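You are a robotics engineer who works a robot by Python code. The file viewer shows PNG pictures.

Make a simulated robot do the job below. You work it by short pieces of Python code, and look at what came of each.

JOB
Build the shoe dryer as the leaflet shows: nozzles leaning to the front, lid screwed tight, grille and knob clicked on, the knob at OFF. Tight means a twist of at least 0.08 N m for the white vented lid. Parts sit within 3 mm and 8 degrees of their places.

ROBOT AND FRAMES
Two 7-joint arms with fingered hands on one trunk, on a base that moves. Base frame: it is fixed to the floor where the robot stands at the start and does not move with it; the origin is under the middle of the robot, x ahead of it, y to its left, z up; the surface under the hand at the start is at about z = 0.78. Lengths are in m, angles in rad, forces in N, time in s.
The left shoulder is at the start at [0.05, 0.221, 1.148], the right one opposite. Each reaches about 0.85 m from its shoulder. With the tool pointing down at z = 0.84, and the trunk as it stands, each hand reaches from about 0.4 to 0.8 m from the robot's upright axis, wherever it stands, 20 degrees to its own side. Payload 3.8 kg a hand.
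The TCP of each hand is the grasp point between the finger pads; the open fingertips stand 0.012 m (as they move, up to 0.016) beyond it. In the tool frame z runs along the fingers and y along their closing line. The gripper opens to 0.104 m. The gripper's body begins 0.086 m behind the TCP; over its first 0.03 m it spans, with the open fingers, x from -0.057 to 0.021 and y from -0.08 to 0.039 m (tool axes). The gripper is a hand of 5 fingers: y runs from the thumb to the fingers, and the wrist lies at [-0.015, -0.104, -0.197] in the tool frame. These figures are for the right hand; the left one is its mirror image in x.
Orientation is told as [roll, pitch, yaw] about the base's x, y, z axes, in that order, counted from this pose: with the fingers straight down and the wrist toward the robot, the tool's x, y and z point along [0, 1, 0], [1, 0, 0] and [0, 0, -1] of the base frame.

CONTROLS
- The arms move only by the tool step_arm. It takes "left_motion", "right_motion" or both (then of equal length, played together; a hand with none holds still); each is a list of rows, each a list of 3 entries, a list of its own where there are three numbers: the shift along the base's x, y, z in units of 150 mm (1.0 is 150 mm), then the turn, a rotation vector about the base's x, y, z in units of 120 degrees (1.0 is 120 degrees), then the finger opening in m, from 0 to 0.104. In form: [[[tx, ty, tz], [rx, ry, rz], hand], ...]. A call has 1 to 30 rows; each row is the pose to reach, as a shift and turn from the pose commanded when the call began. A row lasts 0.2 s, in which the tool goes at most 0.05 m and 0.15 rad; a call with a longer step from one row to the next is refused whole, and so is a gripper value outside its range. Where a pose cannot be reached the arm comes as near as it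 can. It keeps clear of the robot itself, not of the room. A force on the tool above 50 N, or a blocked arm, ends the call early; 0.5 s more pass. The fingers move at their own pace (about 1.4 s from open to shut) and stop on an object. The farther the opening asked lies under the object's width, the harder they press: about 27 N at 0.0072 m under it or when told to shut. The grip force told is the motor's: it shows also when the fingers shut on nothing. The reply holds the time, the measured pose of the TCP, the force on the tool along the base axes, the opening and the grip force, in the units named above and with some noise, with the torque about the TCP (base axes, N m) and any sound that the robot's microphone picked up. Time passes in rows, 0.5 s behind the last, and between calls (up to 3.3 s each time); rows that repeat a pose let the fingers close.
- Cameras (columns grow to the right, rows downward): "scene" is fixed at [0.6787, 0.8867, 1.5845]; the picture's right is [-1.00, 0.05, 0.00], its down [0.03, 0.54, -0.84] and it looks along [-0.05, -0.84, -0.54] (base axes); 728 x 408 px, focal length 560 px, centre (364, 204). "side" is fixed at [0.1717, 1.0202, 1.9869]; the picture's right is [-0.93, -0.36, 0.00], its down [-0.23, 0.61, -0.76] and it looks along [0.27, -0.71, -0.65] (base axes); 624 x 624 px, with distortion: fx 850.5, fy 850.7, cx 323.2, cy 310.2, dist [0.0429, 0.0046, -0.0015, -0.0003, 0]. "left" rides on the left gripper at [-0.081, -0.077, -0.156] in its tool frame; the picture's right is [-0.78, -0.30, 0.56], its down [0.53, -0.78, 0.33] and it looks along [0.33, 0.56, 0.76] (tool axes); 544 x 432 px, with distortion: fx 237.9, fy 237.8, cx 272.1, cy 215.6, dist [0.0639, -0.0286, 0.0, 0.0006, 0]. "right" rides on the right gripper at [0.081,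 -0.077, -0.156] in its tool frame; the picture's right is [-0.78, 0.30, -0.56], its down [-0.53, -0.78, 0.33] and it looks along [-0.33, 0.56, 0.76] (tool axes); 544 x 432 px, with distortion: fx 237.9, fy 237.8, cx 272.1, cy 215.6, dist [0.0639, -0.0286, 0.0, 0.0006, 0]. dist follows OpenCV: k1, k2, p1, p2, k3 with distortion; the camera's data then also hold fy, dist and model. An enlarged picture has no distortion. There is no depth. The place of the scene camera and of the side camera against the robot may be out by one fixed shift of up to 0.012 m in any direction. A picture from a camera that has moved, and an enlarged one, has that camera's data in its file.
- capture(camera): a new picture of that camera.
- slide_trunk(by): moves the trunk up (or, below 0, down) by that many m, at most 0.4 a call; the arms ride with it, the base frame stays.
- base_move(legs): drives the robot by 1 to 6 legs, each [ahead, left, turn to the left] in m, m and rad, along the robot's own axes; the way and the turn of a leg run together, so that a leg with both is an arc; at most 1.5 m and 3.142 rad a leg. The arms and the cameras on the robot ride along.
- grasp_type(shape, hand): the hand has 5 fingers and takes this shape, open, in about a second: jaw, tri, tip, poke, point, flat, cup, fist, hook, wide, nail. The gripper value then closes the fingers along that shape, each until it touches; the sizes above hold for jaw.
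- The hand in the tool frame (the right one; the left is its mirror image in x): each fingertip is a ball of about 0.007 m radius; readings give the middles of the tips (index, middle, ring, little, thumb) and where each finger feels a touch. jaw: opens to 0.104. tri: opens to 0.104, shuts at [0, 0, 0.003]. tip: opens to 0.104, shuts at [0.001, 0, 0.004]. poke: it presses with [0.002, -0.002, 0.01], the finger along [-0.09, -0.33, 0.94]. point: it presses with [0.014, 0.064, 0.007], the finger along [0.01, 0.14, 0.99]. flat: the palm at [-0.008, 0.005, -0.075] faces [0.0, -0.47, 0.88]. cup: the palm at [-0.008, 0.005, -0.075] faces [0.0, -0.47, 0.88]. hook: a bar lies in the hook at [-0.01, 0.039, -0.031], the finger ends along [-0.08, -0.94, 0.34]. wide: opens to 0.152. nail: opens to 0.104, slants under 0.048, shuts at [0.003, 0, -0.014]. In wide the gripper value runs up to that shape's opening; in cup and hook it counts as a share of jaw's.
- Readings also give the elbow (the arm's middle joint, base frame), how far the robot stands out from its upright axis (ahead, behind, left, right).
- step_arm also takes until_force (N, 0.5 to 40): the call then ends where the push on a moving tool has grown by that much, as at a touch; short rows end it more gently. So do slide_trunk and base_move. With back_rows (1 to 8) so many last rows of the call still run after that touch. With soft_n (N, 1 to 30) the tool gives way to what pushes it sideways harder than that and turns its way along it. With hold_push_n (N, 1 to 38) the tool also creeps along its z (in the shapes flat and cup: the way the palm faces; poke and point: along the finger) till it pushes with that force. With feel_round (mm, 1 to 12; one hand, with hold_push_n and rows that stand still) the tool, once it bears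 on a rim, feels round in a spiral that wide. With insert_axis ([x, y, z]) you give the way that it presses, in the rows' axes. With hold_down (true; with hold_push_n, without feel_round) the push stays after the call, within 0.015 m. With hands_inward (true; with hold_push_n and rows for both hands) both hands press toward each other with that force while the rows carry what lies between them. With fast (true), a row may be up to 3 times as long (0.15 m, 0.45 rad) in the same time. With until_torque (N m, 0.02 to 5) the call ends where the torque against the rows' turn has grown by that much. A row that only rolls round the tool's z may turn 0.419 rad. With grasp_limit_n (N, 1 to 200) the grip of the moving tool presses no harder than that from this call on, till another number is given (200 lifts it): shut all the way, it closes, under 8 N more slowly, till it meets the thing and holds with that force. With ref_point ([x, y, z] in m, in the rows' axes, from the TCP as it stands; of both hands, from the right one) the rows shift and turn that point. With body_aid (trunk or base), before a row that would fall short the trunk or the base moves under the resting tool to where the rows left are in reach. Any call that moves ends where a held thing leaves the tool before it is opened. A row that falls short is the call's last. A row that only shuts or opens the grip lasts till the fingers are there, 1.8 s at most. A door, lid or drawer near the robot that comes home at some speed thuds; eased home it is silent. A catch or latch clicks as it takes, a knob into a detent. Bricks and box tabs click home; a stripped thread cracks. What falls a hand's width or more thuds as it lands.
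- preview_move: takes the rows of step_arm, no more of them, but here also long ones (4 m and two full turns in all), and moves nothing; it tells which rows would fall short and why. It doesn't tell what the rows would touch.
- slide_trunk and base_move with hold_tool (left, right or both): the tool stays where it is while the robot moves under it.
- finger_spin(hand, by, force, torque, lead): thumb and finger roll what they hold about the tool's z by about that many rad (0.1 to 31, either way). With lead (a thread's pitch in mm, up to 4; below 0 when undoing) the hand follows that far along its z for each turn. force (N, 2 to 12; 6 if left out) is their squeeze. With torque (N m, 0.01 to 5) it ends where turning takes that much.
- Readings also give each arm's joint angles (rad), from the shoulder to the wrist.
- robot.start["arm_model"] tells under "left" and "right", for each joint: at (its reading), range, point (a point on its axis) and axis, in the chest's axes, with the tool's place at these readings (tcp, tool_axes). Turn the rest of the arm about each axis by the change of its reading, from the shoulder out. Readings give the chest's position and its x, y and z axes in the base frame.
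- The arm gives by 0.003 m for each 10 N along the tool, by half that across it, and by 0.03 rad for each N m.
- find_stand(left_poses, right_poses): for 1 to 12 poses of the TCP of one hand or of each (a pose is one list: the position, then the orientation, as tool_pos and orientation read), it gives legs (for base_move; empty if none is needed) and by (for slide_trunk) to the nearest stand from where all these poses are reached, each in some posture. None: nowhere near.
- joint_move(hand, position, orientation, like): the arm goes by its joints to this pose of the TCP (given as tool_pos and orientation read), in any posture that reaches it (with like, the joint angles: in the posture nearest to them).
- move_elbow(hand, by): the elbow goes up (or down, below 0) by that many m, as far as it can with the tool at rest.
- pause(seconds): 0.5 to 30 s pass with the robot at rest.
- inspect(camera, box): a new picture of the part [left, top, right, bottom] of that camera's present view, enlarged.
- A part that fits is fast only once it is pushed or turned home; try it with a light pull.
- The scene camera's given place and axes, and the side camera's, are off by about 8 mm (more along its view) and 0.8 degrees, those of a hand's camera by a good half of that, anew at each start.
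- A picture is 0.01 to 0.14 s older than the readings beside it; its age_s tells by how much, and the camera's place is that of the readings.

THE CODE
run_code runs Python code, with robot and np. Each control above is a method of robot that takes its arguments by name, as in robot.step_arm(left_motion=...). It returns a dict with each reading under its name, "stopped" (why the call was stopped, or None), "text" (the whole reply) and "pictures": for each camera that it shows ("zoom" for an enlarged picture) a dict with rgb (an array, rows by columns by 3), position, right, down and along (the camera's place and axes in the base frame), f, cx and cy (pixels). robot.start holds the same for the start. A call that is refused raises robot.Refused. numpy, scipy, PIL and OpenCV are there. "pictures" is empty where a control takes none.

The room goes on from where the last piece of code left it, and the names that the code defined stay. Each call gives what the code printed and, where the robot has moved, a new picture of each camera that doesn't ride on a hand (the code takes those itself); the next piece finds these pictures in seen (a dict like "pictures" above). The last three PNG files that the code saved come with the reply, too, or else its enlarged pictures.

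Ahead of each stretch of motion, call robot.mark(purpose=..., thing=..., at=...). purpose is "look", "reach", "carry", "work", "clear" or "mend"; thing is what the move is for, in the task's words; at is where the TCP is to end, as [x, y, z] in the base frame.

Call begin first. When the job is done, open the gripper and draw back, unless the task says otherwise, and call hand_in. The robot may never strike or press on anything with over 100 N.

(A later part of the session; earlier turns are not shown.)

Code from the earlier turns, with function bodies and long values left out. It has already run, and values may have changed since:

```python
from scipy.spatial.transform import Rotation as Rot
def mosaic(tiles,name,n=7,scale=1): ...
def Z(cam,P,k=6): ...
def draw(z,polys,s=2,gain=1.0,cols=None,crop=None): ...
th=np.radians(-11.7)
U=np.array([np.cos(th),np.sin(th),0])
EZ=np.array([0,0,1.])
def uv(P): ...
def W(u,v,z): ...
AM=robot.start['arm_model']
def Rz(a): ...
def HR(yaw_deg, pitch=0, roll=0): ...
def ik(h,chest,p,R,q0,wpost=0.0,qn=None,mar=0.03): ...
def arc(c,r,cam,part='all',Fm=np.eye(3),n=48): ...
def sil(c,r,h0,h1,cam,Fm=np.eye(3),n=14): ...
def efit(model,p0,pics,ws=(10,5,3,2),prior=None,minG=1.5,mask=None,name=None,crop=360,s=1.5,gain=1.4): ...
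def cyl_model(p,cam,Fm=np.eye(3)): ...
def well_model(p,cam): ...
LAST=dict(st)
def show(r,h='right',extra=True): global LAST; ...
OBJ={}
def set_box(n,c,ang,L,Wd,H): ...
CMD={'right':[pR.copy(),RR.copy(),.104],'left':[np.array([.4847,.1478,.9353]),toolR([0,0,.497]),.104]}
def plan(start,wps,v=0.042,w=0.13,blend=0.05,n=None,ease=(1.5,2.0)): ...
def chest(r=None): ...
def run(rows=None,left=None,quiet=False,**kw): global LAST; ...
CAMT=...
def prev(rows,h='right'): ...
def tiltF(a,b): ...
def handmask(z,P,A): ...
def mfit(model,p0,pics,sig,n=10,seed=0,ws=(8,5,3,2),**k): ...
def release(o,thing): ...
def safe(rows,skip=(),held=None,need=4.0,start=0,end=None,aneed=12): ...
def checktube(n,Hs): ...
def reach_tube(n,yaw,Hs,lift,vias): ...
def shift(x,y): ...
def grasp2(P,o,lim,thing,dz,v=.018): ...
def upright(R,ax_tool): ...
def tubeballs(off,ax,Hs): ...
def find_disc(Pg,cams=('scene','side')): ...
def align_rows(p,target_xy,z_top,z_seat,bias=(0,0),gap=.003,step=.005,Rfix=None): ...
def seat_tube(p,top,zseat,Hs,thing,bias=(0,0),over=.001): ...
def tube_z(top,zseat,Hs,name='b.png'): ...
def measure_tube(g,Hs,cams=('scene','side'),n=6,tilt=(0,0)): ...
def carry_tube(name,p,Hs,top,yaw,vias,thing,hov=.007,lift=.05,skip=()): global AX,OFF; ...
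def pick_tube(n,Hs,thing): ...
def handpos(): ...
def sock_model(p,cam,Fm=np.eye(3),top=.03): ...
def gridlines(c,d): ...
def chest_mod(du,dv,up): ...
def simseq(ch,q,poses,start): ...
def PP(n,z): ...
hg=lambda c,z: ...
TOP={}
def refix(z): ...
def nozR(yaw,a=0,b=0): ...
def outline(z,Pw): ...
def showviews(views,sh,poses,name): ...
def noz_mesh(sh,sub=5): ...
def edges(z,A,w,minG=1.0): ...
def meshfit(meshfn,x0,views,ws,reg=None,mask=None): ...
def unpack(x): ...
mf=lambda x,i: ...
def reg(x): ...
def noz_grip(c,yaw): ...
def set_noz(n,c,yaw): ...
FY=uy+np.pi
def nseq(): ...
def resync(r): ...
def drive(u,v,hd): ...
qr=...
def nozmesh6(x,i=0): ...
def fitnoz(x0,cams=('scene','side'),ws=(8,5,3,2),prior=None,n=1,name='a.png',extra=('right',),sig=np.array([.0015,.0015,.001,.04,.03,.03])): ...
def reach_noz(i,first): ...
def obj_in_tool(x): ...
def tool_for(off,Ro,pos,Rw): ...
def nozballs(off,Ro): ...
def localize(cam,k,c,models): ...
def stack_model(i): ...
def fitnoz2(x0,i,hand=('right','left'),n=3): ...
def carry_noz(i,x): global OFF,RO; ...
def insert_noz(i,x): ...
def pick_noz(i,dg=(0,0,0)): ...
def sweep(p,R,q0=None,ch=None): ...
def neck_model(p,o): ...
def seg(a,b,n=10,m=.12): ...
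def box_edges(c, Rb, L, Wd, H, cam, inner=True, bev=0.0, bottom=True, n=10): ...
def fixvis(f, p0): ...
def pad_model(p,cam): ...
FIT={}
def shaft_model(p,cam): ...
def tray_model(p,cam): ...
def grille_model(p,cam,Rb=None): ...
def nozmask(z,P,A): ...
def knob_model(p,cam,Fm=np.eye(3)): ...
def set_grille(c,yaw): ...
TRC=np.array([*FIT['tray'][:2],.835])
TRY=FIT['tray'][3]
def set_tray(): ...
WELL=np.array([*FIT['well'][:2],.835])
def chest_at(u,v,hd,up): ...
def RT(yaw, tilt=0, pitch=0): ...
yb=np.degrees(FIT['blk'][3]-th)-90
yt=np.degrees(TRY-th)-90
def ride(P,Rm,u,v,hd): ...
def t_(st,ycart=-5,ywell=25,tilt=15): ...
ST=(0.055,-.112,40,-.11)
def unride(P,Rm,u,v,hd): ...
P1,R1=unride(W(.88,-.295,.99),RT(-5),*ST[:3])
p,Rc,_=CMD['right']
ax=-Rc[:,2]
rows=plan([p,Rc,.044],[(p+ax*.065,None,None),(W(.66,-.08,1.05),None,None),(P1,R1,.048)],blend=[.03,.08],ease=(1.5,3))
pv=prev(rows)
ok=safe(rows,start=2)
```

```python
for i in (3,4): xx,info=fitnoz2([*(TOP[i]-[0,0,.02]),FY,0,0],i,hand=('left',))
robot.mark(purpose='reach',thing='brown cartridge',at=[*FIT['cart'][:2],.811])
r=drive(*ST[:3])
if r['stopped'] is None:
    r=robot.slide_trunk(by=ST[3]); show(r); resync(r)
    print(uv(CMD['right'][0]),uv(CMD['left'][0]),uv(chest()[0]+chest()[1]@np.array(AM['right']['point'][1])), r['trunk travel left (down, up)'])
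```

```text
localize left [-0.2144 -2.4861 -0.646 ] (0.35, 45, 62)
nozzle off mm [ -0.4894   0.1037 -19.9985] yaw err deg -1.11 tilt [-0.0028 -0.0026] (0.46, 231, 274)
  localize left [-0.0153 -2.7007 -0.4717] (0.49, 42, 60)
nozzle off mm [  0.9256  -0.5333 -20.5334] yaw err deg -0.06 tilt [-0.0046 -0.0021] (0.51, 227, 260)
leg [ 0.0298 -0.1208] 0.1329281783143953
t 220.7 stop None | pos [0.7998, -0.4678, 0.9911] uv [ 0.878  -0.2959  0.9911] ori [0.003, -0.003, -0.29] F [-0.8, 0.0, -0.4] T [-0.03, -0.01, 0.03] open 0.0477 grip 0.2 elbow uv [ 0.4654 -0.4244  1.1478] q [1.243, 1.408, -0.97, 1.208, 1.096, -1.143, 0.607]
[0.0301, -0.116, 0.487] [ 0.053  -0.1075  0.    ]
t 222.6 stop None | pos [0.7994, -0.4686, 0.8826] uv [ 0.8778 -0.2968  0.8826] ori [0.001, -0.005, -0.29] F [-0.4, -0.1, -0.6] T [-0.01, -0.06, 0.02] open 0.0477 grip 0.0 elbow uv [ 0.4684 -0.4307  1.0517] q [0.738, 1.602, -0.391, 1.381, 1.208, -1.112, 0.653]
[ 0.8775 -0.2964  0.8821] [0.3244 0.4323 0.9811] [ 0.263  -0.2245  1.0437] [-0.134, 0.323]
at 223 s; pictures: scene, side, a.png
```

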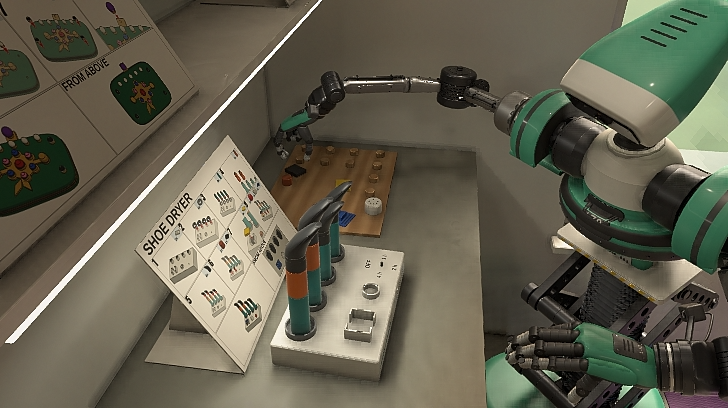

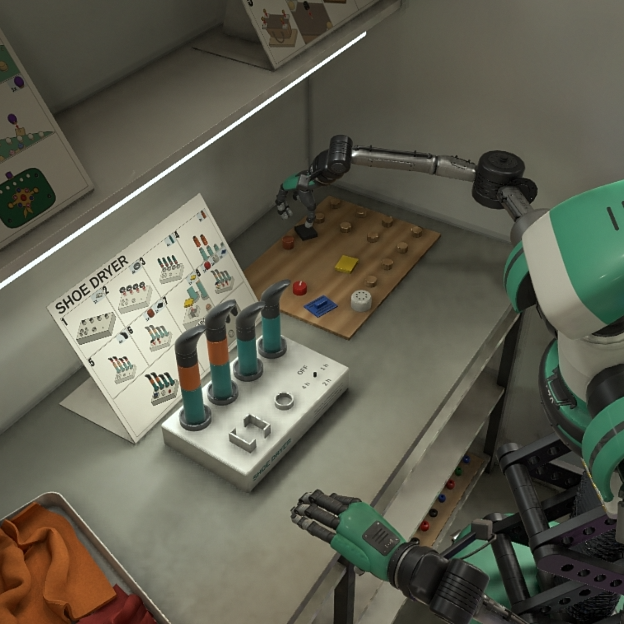

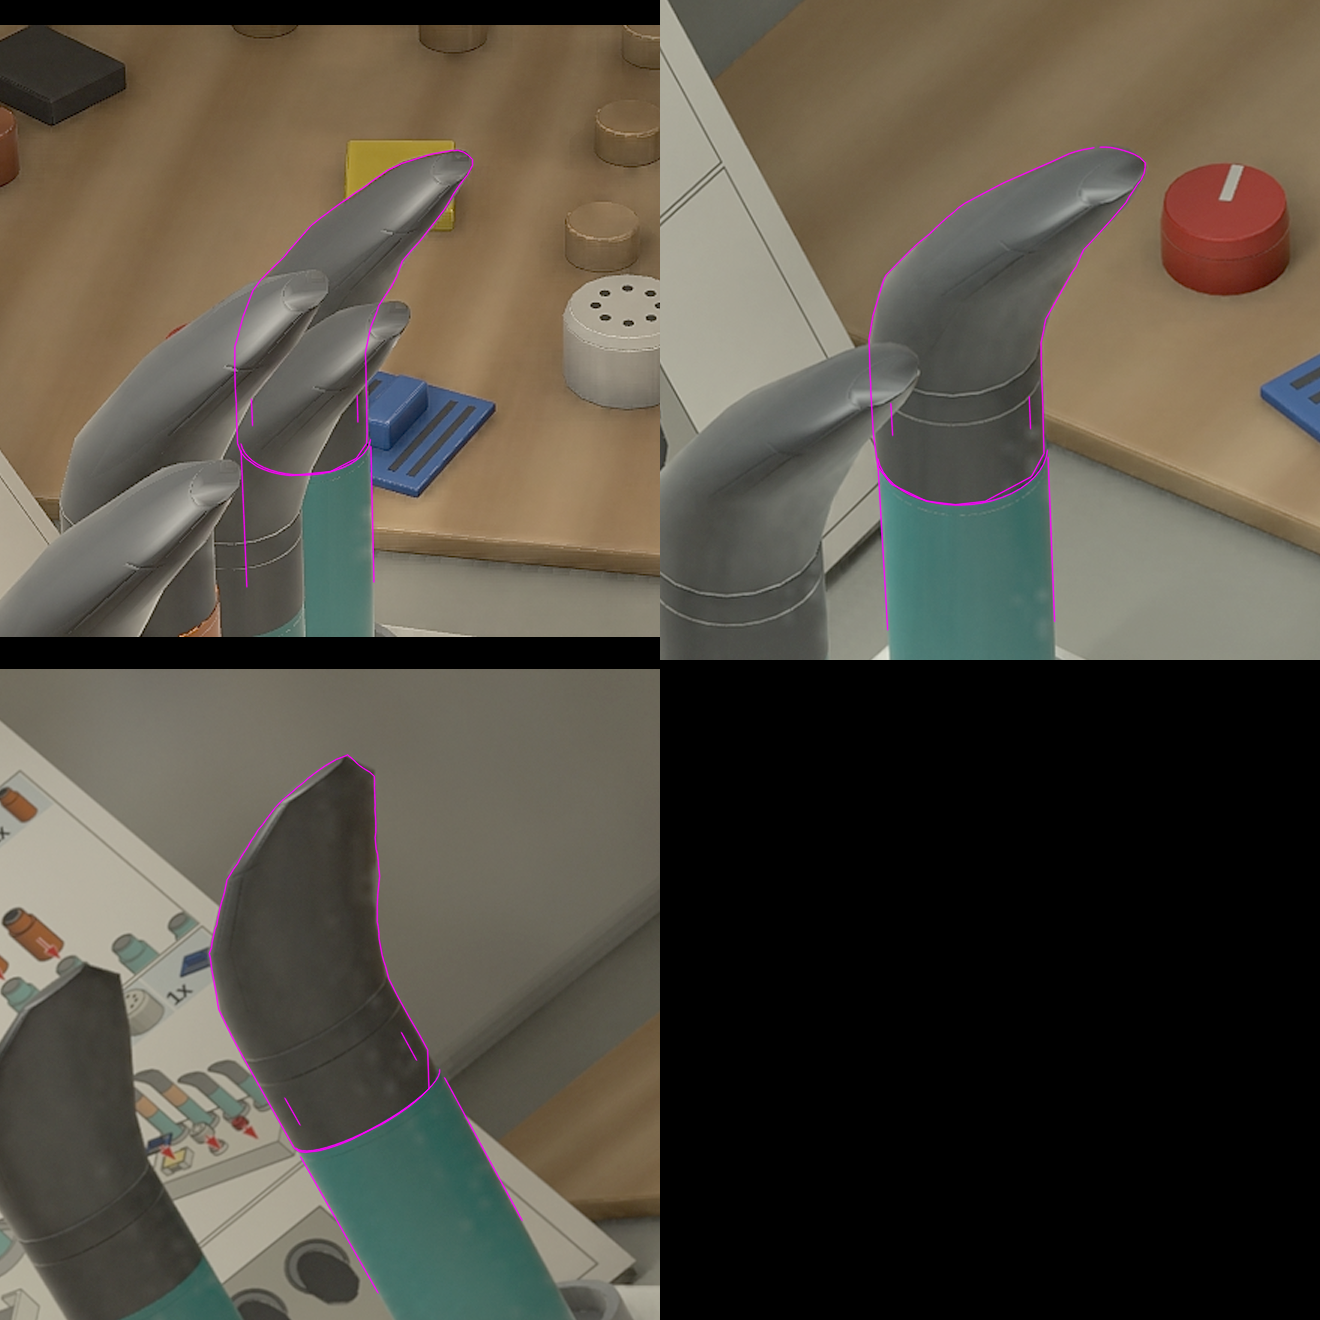

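```python
def cart3(p,cam): return cyl_model([*p[:3],.0138,.0209],cam)
def cart5(p,cam): return cyl_model([*p[:3],.0138,.0209],cam,tiltF(*p[3:5]))
def look(model,p0,c,sig,prior,kr=3.5,cams=('scene','side'),n=3,gain=1.6,crop=440,ws=(10,6,3,2)):
    pics=[Z(k,c,6) for k in cams]
    p,info,t=mfit(model,p0,pics,sig,n=n,ws=ws,prior=prior,mask=lambda z,P,A:handmask(z,P,A)&nozmask(z,P,A),crop=crop,s=2,gain=gain)
    ds=[]
    for j in range(3):
        z=Z('right',c,kr); d,i2,t2=efit(lambda d,o:[P+[d[0],d[1],0] for P in model(p,o)],[0,0],[z],ws=(20,12,6,3,2),mask=handmask,crop=crop,s=1.3,gain=gain)
        ds.append(np.array([*d,0])-(z['position']-CMD['right'][1]@CAMT['right'][0]-CMD['right'][0]))
    mosaic(t+t2,'a.png',3); ds=np.array(ds)
    print('fixed cams: shift mm',(p[:3]-np.array(p0)[:3])*1000,p[3:],info); print('hand cam, in command frame, minus fixed (mm)',ds*1000,i2)
    return p,ds.mean(0)
pc,d=look(cart3,FIT['cart'][:3],FIT['cart'][:3]+[0,0,.01],np.array([.001,.001,0]),[.01,.01,.0003])
```

```text
fixed cams: shift mm [ 0.0474 -0.1971 -0.0788] [] (0.25, 158, 170)
hand cam, in command frame, minus fixed (mm) [[-1.2277 -3.118  -1.2897]
 [-1.218  -3.1304 -1.2897]
 [-1.2059 -3.1252 -1.2897]] (0.3, 60, 82)
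at 223 s; pictures: a.png
```

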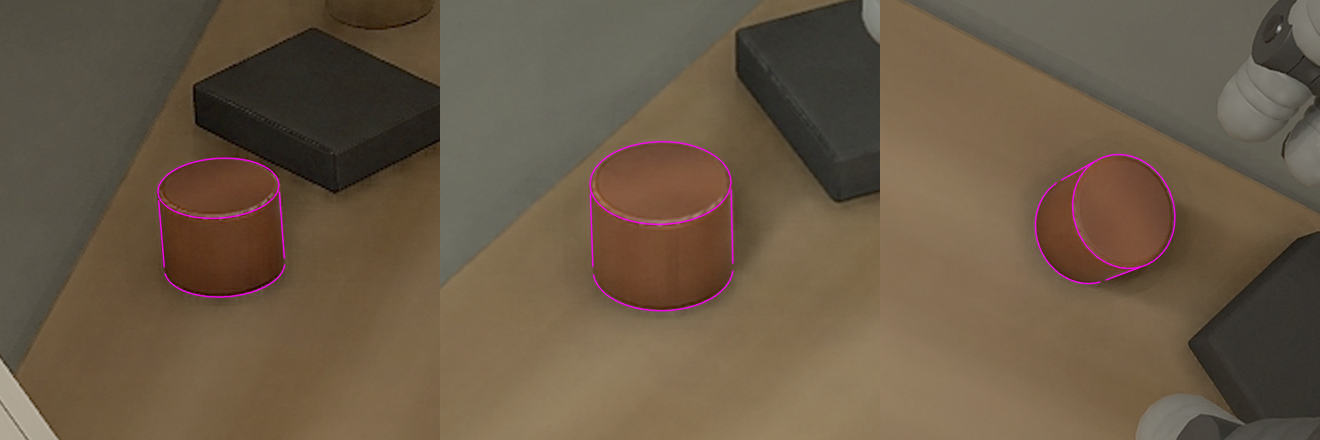

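```python
def tips_model(Pt,dirs,rad):
    def m(d,o):
        out=[]
        for c,a,r_ in zip(Pt,dirs,rad):
            c=c+d[:3]; v=c-o; v/=np.linalg.norm(v); e1=a-v*(a@v); e1/=np.linalg.norm(e1); e2=np.cross(v,e1); t=np.linspace(-1.7,1.7,22)
            out.append(c+(r_+d[3])*(np.cos(t)[:,None]*e1+np.sin(t)[:,None]*e2))
        return out
    return m
def fittips(which=(0,1,4),cams=('scene','side'),name='a.png',n=5):
    p,R,_=CMD['right']; tp=np.array(LAST['right_fingertips'])[list(which)]; Pt=p+tp@R.T
    dirs=[R@np.array([0,-np.sign(t[1])*.5,1]) for t in tp]
    pics=[Z(k,Pt.mean(0),6) for k in cams]
    d,info,t=mfit(tips_model(Pt,dirs,[.007 if k<4 else .0078 for k in which]),[0,0,0,0],pics,np.array([.001,.001,.001,0]),n=n,ws=(7,4,3,2),prior=[.01,.01,.01,.0005],crop=600,s=3,gain=1.5)
    mosaic(t,name,len(t)); print('hand true - cmd mm',d*1000,info); return d[:3]
dh=fittips()
print(LAST['right_fingertips'], (np.array(LAST['right_tool_pos'])-CMD['right'][0])*1000)
```

```text
hand true - cmd mm [ 0.6051 -0.8337  0.8851 -0.1819] (0.43, 91, 114)
[[0.0078, 0.0303, 0.0045], [-0.0081, 0.0296, 0.0043], [-0.0257, -0.0063, -0.055], [-0.0371, -0.0078, -0.0622], [-0.0003, -0.0316, 0.0027]] [ 0.2553 -0.3919  0.5488]
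at 223 s; pictures: a.png
```

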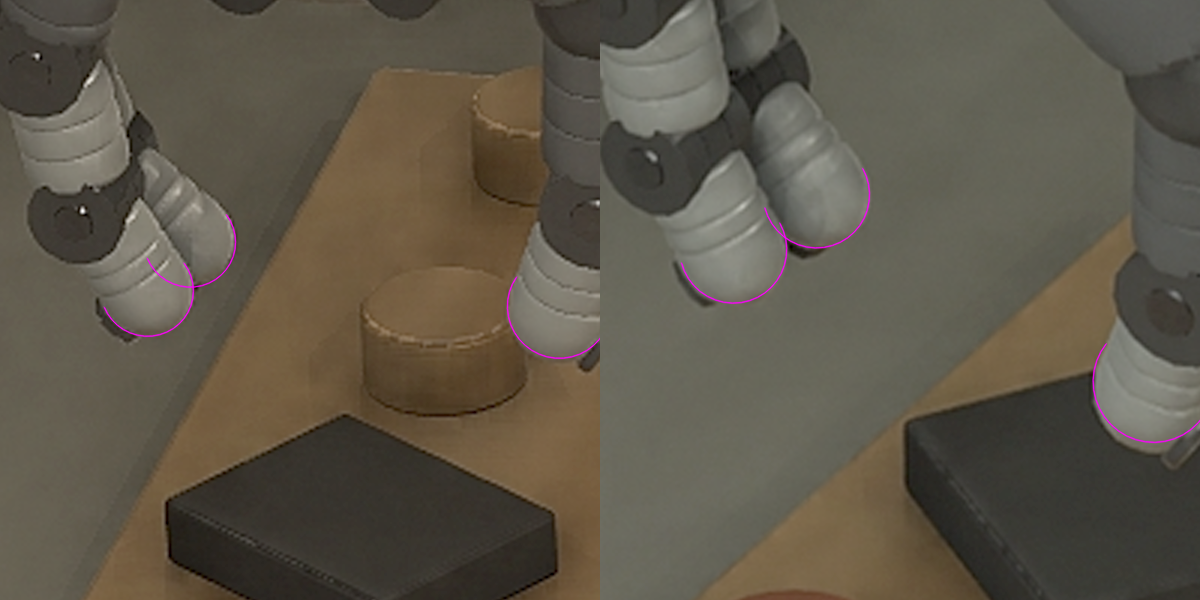

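```python
CMD['right'][0]=CMD['right'][0]+dh
Rg=RT(-5); g=np.array([*pc[:2],.8110])-.0006*Rg[:,1]
rows=plan(CMD['right'],[(g+[0,0,.042],Rg,None),(g,None,None)],v=.018,blend=.015,ease=(1.5,2.5))
pv=prev(rows); print(pv); ok=safe(rows); print(ok)
if ok and pv.startswith('every'):
    robot.mark(purpose='reach',thing='brown cartridge',at=g.tolist())
    r=run(rows+[[g,Rg,.012]],grasp_limit_n=9); print(r['right_fingertips'])
    pics=[Z(k,g,6) for k in ('scene','side')]
    xc,info,t=mfit(cart5,[*pc[:3],0,0],pics,np.array([.001,.001,.0005,.02,.02]),n=4,ws=(8,5,3,2),mask=handmask,crop=600,s=3,gain=1.5); print((xc[:3]-pc[:3])*1000,xc[3:],info)
    mosaic(t,'b.png',2)
```

```text
every row is in reach
n 7 hand [('cart', 9.5, 6), ('board', 10.0, 6), ('table', 19.5, 6), ('blk', 34.7, 6)] 
  arm0 ([('wall', 112, 0), ('table', 153, 6), ('peg_n1', 167, 6)], 'ikerr 0.0000 dmax 0.546', array([ 0.76,  1.37, -0.37,  1.2 ,  1.03, -1.06,  0.57]), array([ 0.488, -0.407,  0.997]), 78) 
  armP ([('wall', 112, 0), ('table', 147, 6), ('peg_n1', 163, 6)], 'ikerr 0.0000 dmax 0.546', array([ 0.72,  1.35, -0.3 ,  1.2 ,  1.  , -1.08,  0.55]), array([ 0.488, -0.405,  0.991]), 76)
True
t 225.6 stop None | pos [0.8279, -0.4779, 0.8075] uv [ 0.9076 -0.3001  0.8075] ori [0.002, 0.004, -0.29] F [0.3, 0.2, -1.1] T [-0.01, 0.0, 0.03] open 0.0249 grip 6.3 elbow uv [ 0.4902 -0.4075  1.0053] q [0.831, 1.398, -0.48, 1.192, 1.072, -1.035, 0.574]
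   > right_touch: [[0.0057, 0.0117, 0.0033], [-0.0077, 0.0132, 0.0034], -, -, [-0.0006, -0.0127, 0.0015]]
   > right joints allow a turn about the tool's z of: [1.396, -1.047]
   meas-cmd mm [ 0.7 -0.4 -3.5] rot [0.003 0.003 0.001]
[[0.0082, 0.0164, 0.002], [-0.0087, 0.0184, 0.0038], [-0.0252, -0.0075, -0.06], [-0.0354, -0.0083, -0.0655], [-0.0002, -0.0178, 0.0016]]
[-0.6689  0.1804  0.8442] [0.0134 0.0302] (0.24, 132, 139)
at 226 s; pictures: scene, side, b.png
```

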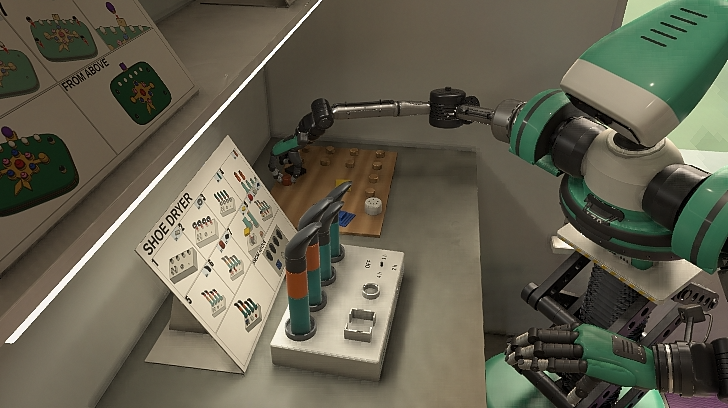

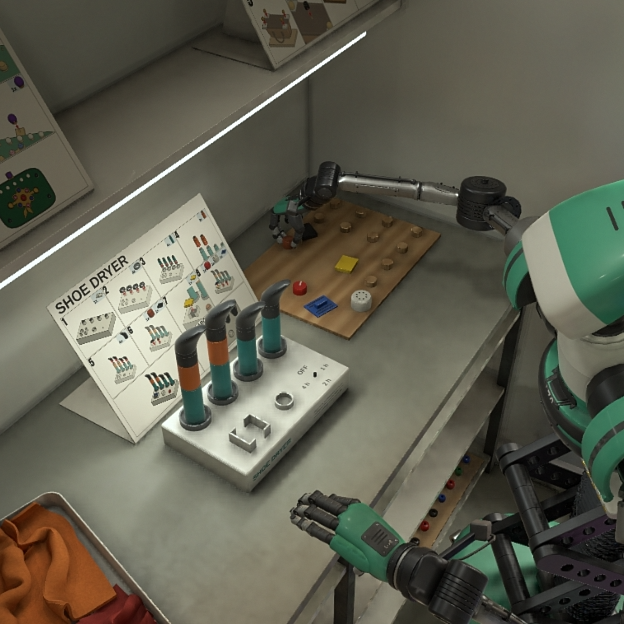

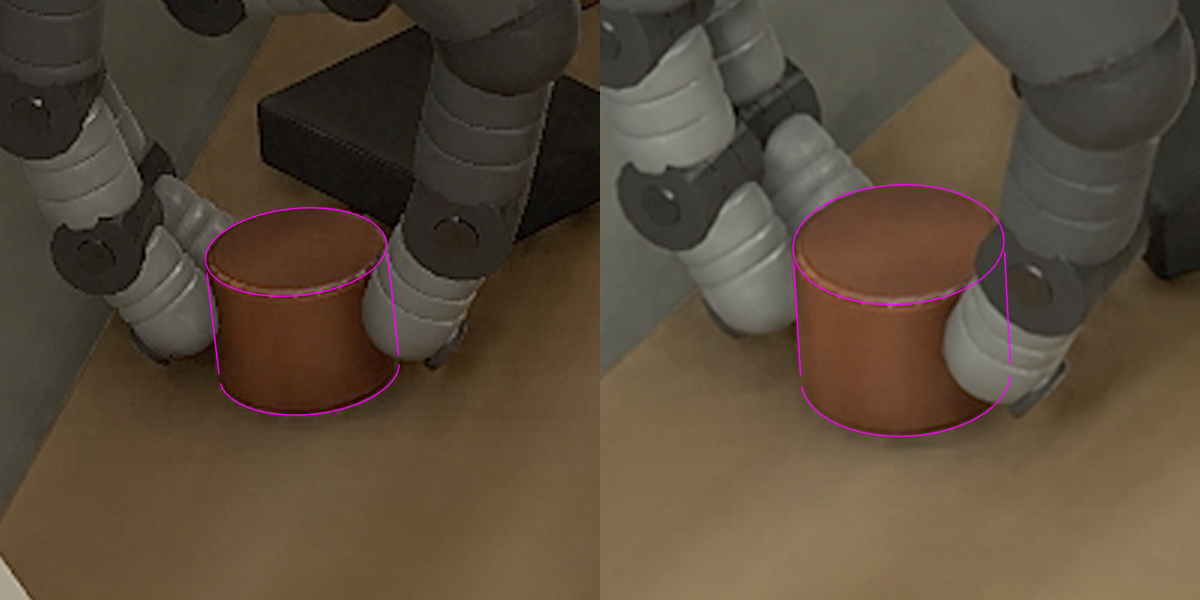

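```python
dh=fittips(which=(0,4))
p,Rc,o=CMD['right']
OFF=Rc.T@(xc[:3]-p); RO=Rc.T@tiltF(*xc[3:5]); print(OFF*1000)
def cylballs(off,Ro,r_,H):
    B=[]
    for a in np.linspace(0,2*np.pi,10,endpoint=False):
        for z in (.003,H-.003): B.append([*(off+Ro@[(r_-.003)*np.cos(a),(r_-.003)*np.sin(a),z]),.0035])
    return np.array(B)
def up_tool(Ro,Rwant):
    # the tool orientation nearest to Rwant in which the held part stands upright
    a=Rwant@Ro[:,2]; ax=np.cross(a,EZ); return Rot.from_rotvec(ax/max(np.linalg.norm(ax),1e-9)*np.arcsin(np.linalg.norm(ax))).as_matrix()@Rwant
OBJ.pop('cart',None)
for yw in (10,20,30):
    R1=up_tool(RO,RT(yw)); H1=WELL+[0,0,.018]-R1@OFF
    rows=plan(CMD['right'],[(p+[0,0,.06],None,None),(W(.615,-.08,.925),R1,None),(H1+[0,0,.025],R1,None),(H1,None,None)],blend=[.03,.10,.02],ease=(2.5,4))
    print(yw,prev(rows)); print(safe(rows,held=cylballs(OFF,RO,.014,.022),start=1))
```

```text
hand true - cmd mm [ 0.2379  3.4858 -3.4117 -0.9946] (0.33, 72, 85)
[-0.0194 -0.0925 19.5428]
10 every row is in reach
n 20 hand [('well', 5.7, 18), ('unit', 17.7, 18), ('N4', 17.7, 13), ('N3', 27.0, 15)] 
  arm0 ([('wall', 85, 8), ('lid', 95, 19), ('table', 100, 19)], 'ikerr 0.0000 dmax 0.545', array([ 1.38,  0.58, -0.97,  1.86,  0.54, -1.92,  1.34]), array([ 0.536, -0.18 ,  0.944]), 61) 
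  armP ([('table', 80, 19), ('wall', 84, 8), ('lid', 88, 19)], 'ikerr 0.0000 dmax 0.545', array([ 1.3 ,  0.53, -0.87,  1.86,  0.45, -1.95,  1.26]), array([ 0.527, -0.173,  0.924]), 56)
True
20 every row is in reach
n 20 hand [('well', 5.7, 18), ('N4', 15.2, 14), ('unit', 17.7, 18), ('N3', 25.0, 15)] 
  arm0 ([('wall', 81, 8), ('N4', 132, 19), ('N3', 132, 19)], 'ikerr 0.0000 dmax 0.545', array([-0.6 ,  2.56,  0.82,  1.91,  1.3 , -1.09,  1.69]), array([ 0.514, -0.199,  1.193]), 127) 
  armP ([('wall', 79, 8), ('lid', 86, 19), ('table', 88, 19)], 'ikerr 0.0000 dmax 0.545', array([ 1.31,  0.62, -0.89,  1.91,  0.55, -1.83,  1.16]), array([ 0.533, -0.194,  0.932]), 59)
True
30 every row is in reach
n 20 hand [('well', 5.7, 18), ('N4', 10.2, 14), ('unit', 17.7, 18), ('N3', 19.9, 15)] 
  arm0 ([('wall', 78, 9), ('lid', 95, 19), ('N4', 105, 19)], 'ikerr 0.0000 dmax 0.545', array([ 1.36,  0.72, -0.95,  1.94,  0.68, -1.67,  1.07]), array([ 0.542, -0.219,  0.95 ]), 64) 
  armP ([('wall', 75, 9), ('lid', 88, 19), ('table', 94, 19)], 'ikerr 0.0000 dmax 0.545', array([ 1.31,  0.69, -0.89,  1.94,  0.65, -1.7 ,  1.03]), array([ 0.537, -0.214,  0.938]), 61)
True
at 226 s; pictures: scene, side, a.png
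```

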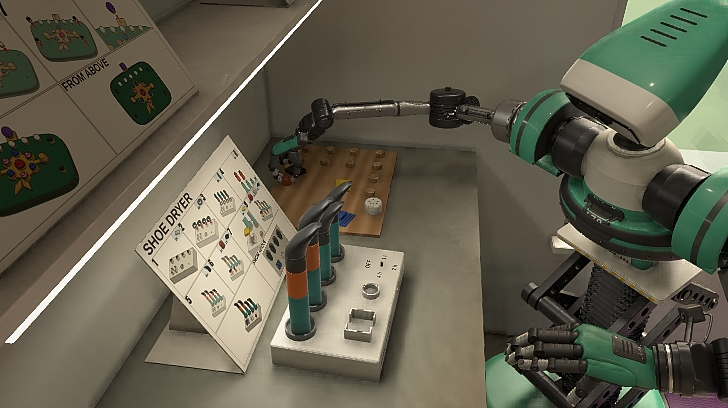

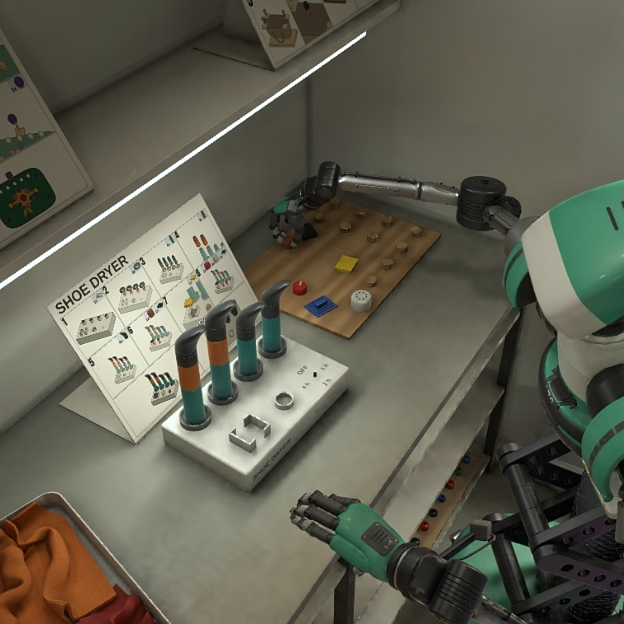

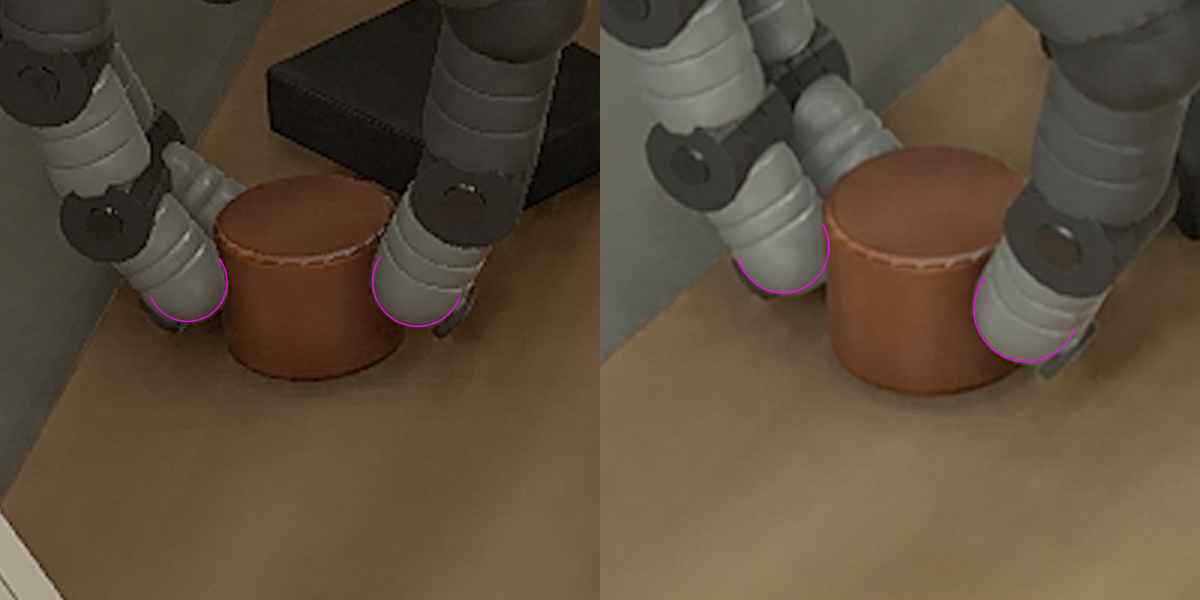

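```python
R1=up_tool(RO,RT(15)); H1=WELL+[0,0,.018]-R1@OFF
rows=plan(CMD['right'],[(p+[0,0,.06],None,None),(W(.585,-.09,.915),R1,None),(H1+[0,0,.028]-.012*U,R1,None),(H1,None,None)],blend=[.03,.10,.025],ease=(2.5,4))
pv=prev(rows); print(pv); ok=safe(rows,held=cylballs(OFF,RO,.014,.022),start=1); print(ok)
def held_fit(model,x0,c,sig,cams=('scene','side'),n=4,prior=None,extra=(),crop=600,s=3,gain=1.3,ws=(10,6,3,2),K={'scene':6,'side':6,'left':6,'right':3.5},name='a.png'):
    pics=[Z(k,c,K[k]) for k in cams]
    xx,info,t=mfit(model,x0,pics,sig,n=n,ws=ws,prior=prior,mask=handmask,crop=crop,s=s,gain=gain)
    t=[]
    for k,z in list(zip(cams,pics))+[(k,Z(k,c,K[k])) for k in ('left','right') if k not in cams]:
        t.append(draw(z,model(xx,z['position'])+[P for m in extra for P in m(z['position'])],s=s if k in('scene','side') else s*.7,gain=gain,crop=(c,crop)))
    mosaic(t,name,2); return xx,info
if ok and pv.startswith('every'):
    robot.mark(purpose='carry',thing='brown cartridge',at=(H1-[0,0,.015]).tolist()); r=run(rows)
    xc,info=held_fit(cart5,[*(WELL+[0,0,.018]),0,0],WELL+[0,0,.022],np.array([.0015,.0015,.0015,.02,.02]),n=6,extra=[lambda o:well_model(FIT['well'],o)])
    print((xc[:3]-WELL)*1000,xc[3:],info)
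```

```text
every row is in reach
n 20 hand [('well', 5.7, 18), ('unit', 17.7, 18), ('board', 34.0, 0), ('N4', 34.7, 14)] 
  arm0 ([('wall', 77, 8), ('N4', 133, 19), ('N3', 135, 19)], 'ikerr 0.0000 dmax 0.545', array([-0.68,  2.55,  0.92,  1.89,  1.27, -1.22,  1.74]), array([ 0.523, -0.196,  1.177]), 122) 
  armP ([('wall', 73, 8), ('table', 87, 19), ('lid', 88, 19)], 'ikerr 0.0000 dmax 0.545', array([ 1.32,  0.58, -0.9 ,  1.89,  0.52, -1.88,  1.23]), array([ 0.532, -0.185,  0.931]), 58)
True
t 231.3 stop None | pos [0.6216, 0.0293, 0.8702] uv [0.6027 0.1547 0.8702] ori [0.004, -0.029, 0.059] F [0.1, -0.2, 0.2] T [0.01, 0.01, -0.01] open 0.0206 grip 8.5 elbow uv [ 0.5377 -0.1926  0.9472] q [1.382, 0.637, -0.977, 1.892, 0.592, -1.843, 1.286]
   > right_touch: [[0.0063, 0.0125, 0.0042], [-0.0075, 0.0134, 0.0041], -, -, [-0.001, -0.0134, 0.0039]]
   > right joints allow a turn about the tool's z of: [1.92, -3.84]
   meas-cmd mm [-1.  -1.  -2.3] rot [0.008 0.004 0.002]
[ 0.441  -2.6444 16.9251] [ 0.0122 -0.0003] (0.47, 110, 139)
at 231 s; pictures: scene, side, a.png
```

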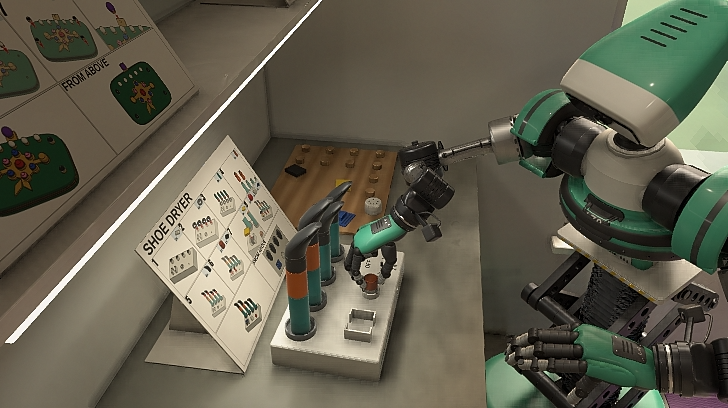

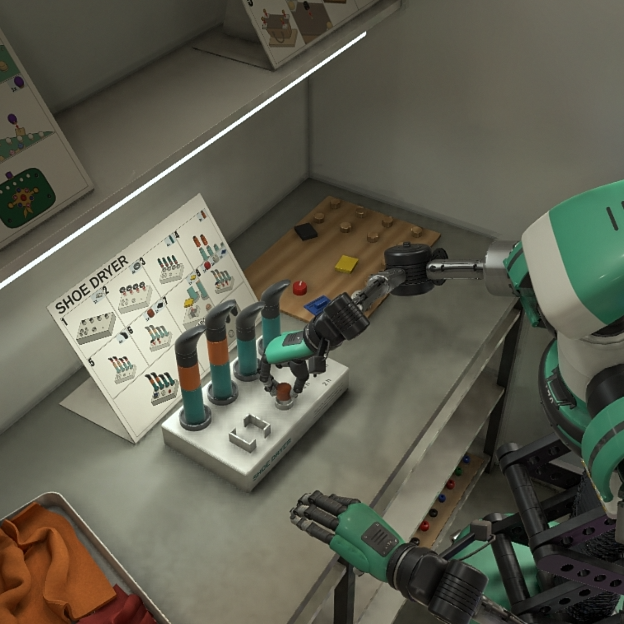

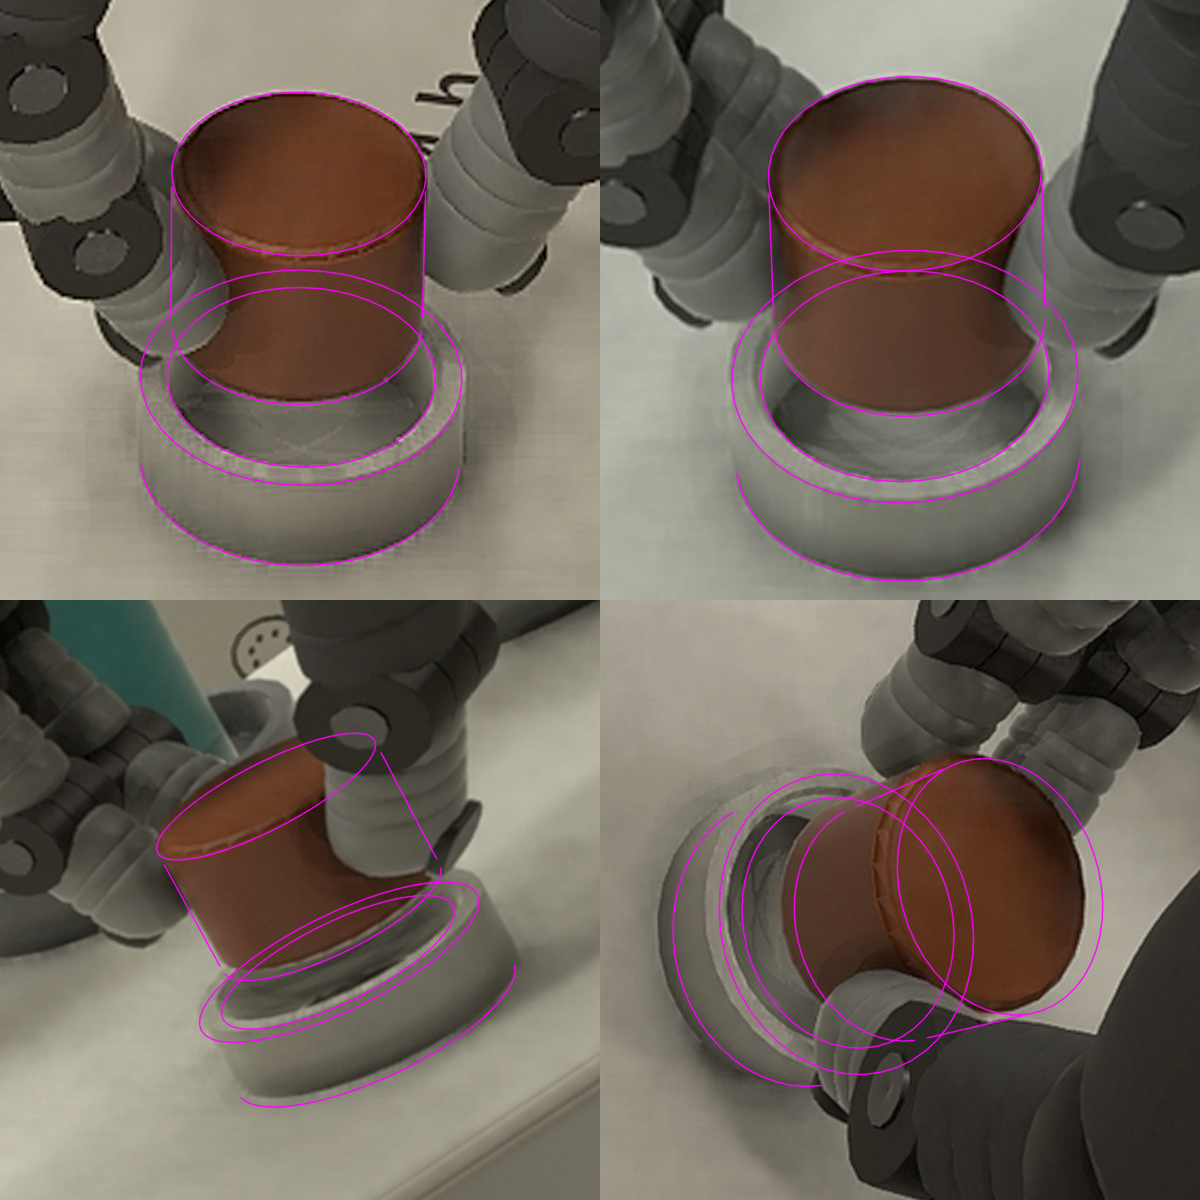

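```python
def joint_fit(model,x0,ref,c,sig,prior,n=4,K={'scene':6,'side':6,'left':6,'right':3.5},hands=('left','right'),occ=None,crop=600,s=3,gain=1.3,ws=(12,7,4,3,2),name='a.png'):
    cams=('scene','side')+tuple(hands); pics=[Z(k,c,K[k]) for k in cams]; m=len(x0)
    idx=lambda o:[j for j,z in enumerate(pics) if np.allclose(z['position'],o)][0]
    def M(p,o):
        j=idx(o)
        if j<2: return model(p[:m],o)
        d=p[m+3*(j-2):m+3*(j-1)]; return [P+d for P in model(p[:m],o)+ref(o)]
    def msk(z,P,A):
        ok=handmask(z,P,A)
        if occ is not None: ok&=occ(z,P)
        return ok
    p,info,t=mfit(M,list(x0)+[0]*3*len(hands),pics,np.concatenate([sig,[.001]*3*len(hands)]),n=n,ws=ws,prior=list(prior)+[.002]*3*len(hands),mask=msk)
    t=[draw(z,M(p,z['position'])+(ref(z['position']) if j<2 else []),s=s if j<2 else s*.7,gain=gain,crop=(c,crop)) for j,z in enumerate(pics)]
    mosaic(t,name,2); print('  cam shifts',np.round(p[m:]*1000,1),info); return p[:m]
def wellref(o):
    c=FIT['well'][:3]; ro,ri,H=FIT['well'][3:6]
    return [arc(c,ro,o,'near'),arc(c+H*EZ,ro,o,(-1.2,1.2)),arc(c+H*EZ,ri,o,(-1.1,1.1)),*sil(c,ro+.0003,.001,H-.001,o,n=5)]
xc2=joint_fit(cart5,xc,wellref,WELL+[0,0,.02],np.array([.001,.001,.001,.01,.01]),[.01,.01,.01,.1,.1],n=5)
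print((xc2[:3]-WELL)*1000,xc2[3:])
```

```text
cam shifts [ 1.3 -1.9  0.4  0.4  1.  -2.5] (0.48, 354, 421)
[ 0.8011 -2.7886 17.0216] [ 0.0027 -0.0126]
at 231 s; pictures: a.png
```

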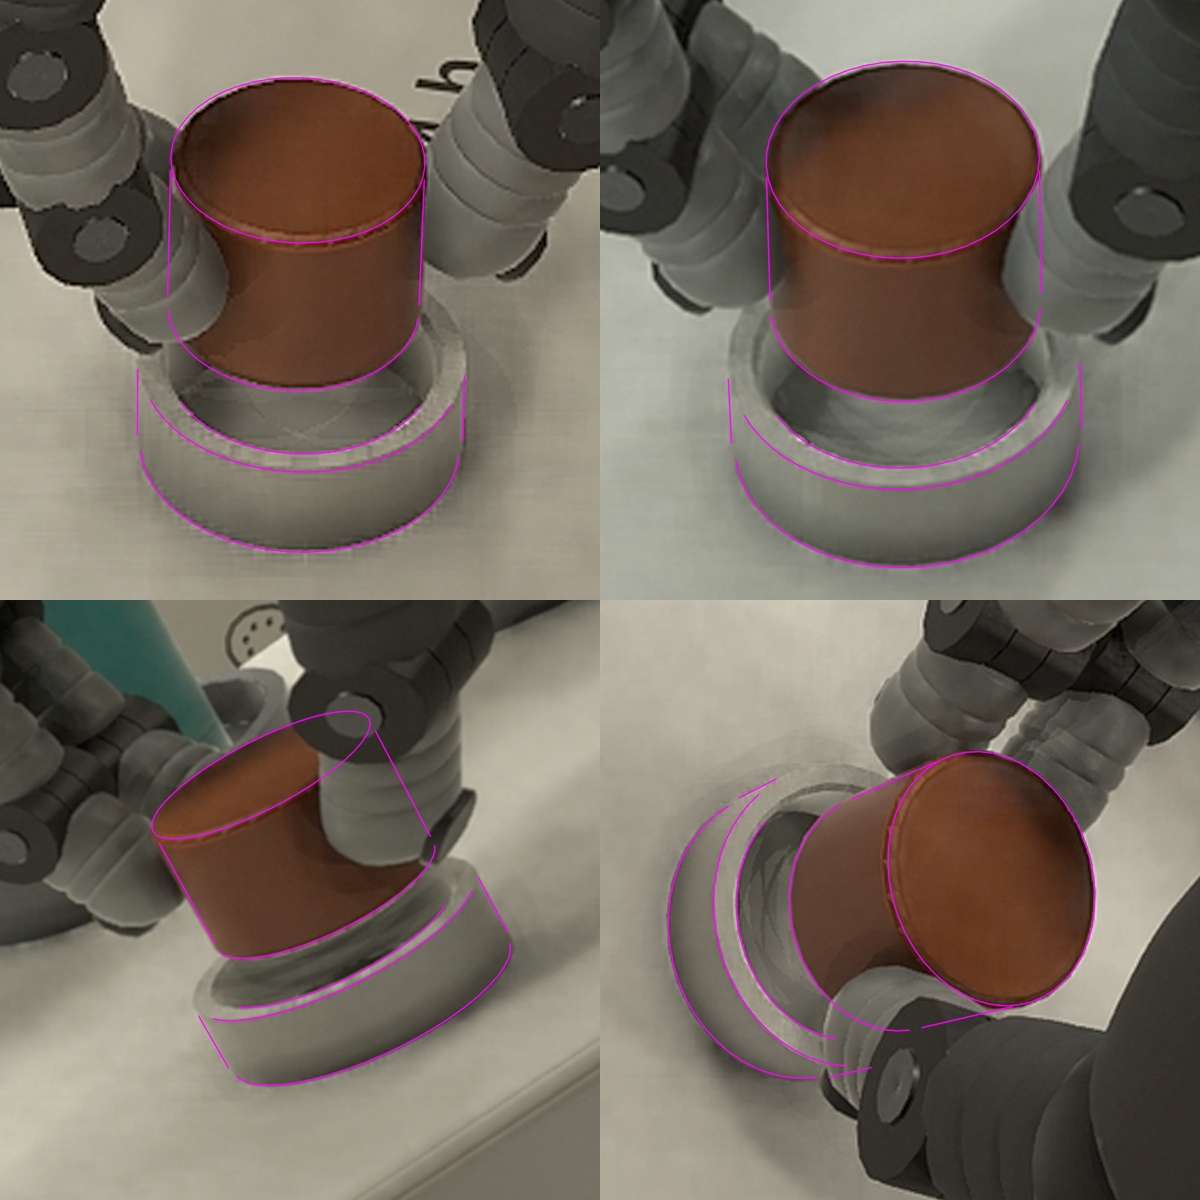

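```python
p,Rc,o=CMD['right']; xm=(xc+xc2)/2
OFF=Rc.T@(xm[:3]-p); RO=Rc.T@tiltF(*xm[3:5]); R1=up_tool(RO,Rc)
rows=[[WELL+[0,0,dz]-R1@OFF,R1,o] for dz in (.0162,.0148,.0125,.0095,.0065,.0045)]
robot.mark(purpose='carry',thing='brown cartridge',at=rows[-1][0].tolist()); r=run(rows,until_force=4)
def inwell(z,P): # points of the cartridge hidden by the well's near wall
    o=z['position']; s=(.847-P[:,2])/(o[2]-P[:,2]); Q=P+(o-P)*s[:,None]
    return ~((P[:,2]<.847)&(np.hypot(*(P[:,:2]-WELL[:2]).T)<.0152)&(np.hypot(*(Q[:,:2]-WELL[:2]).T)>.014))
xc3=joint_fit(cart5,[*(WELL+[0,0,.0045]),0,0],wellref,WELL+[0,0,.015],np.array([.0005,.0005,.001,.01,.01]),[.01,.01,.01,.1,.1],n=3,occ=inwell)
print((xc3[:3]-WELL)*1000,xc3[3:])
```

```text
t 233.0 stop None | pos [0.6242, 0.0324, 0.8583] uv [0.6047 0.1583 0.8583] ori [-0.007, -0.029, 0.057] F [1.5, 0.4, 0.3] T [-0.05, -0.01, 0.03] open 0.0207 grip 9.0 elbow uv [ 0.5377 -0.1929  0.9412] q [1.368, 0.627, -0.993, 1.88, 0.571, -1.831, 1.29]
   > right_touch: [[0.0053, 0.0119, 0.0042], [-0.0089, 0.014, 0.005], -, -, [-0.0007, -0.0132, 0.0029]]
   > right joints allow a turn about the tool's z of: [2.094, -3.84]
   meas-cmd mm [ 2.1 -0.8 -1.7] rot [ 0.004 -0.003 -0.001]
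  cam shifts [-0.9 -0.6  1.4  0.7  0.1 -2.1] (0.34, 254, 291)
[0.7565 0.062  5.6846] [ 0.0016 -0.0099]
at 233 s; pictures: scene, side, a.png
```

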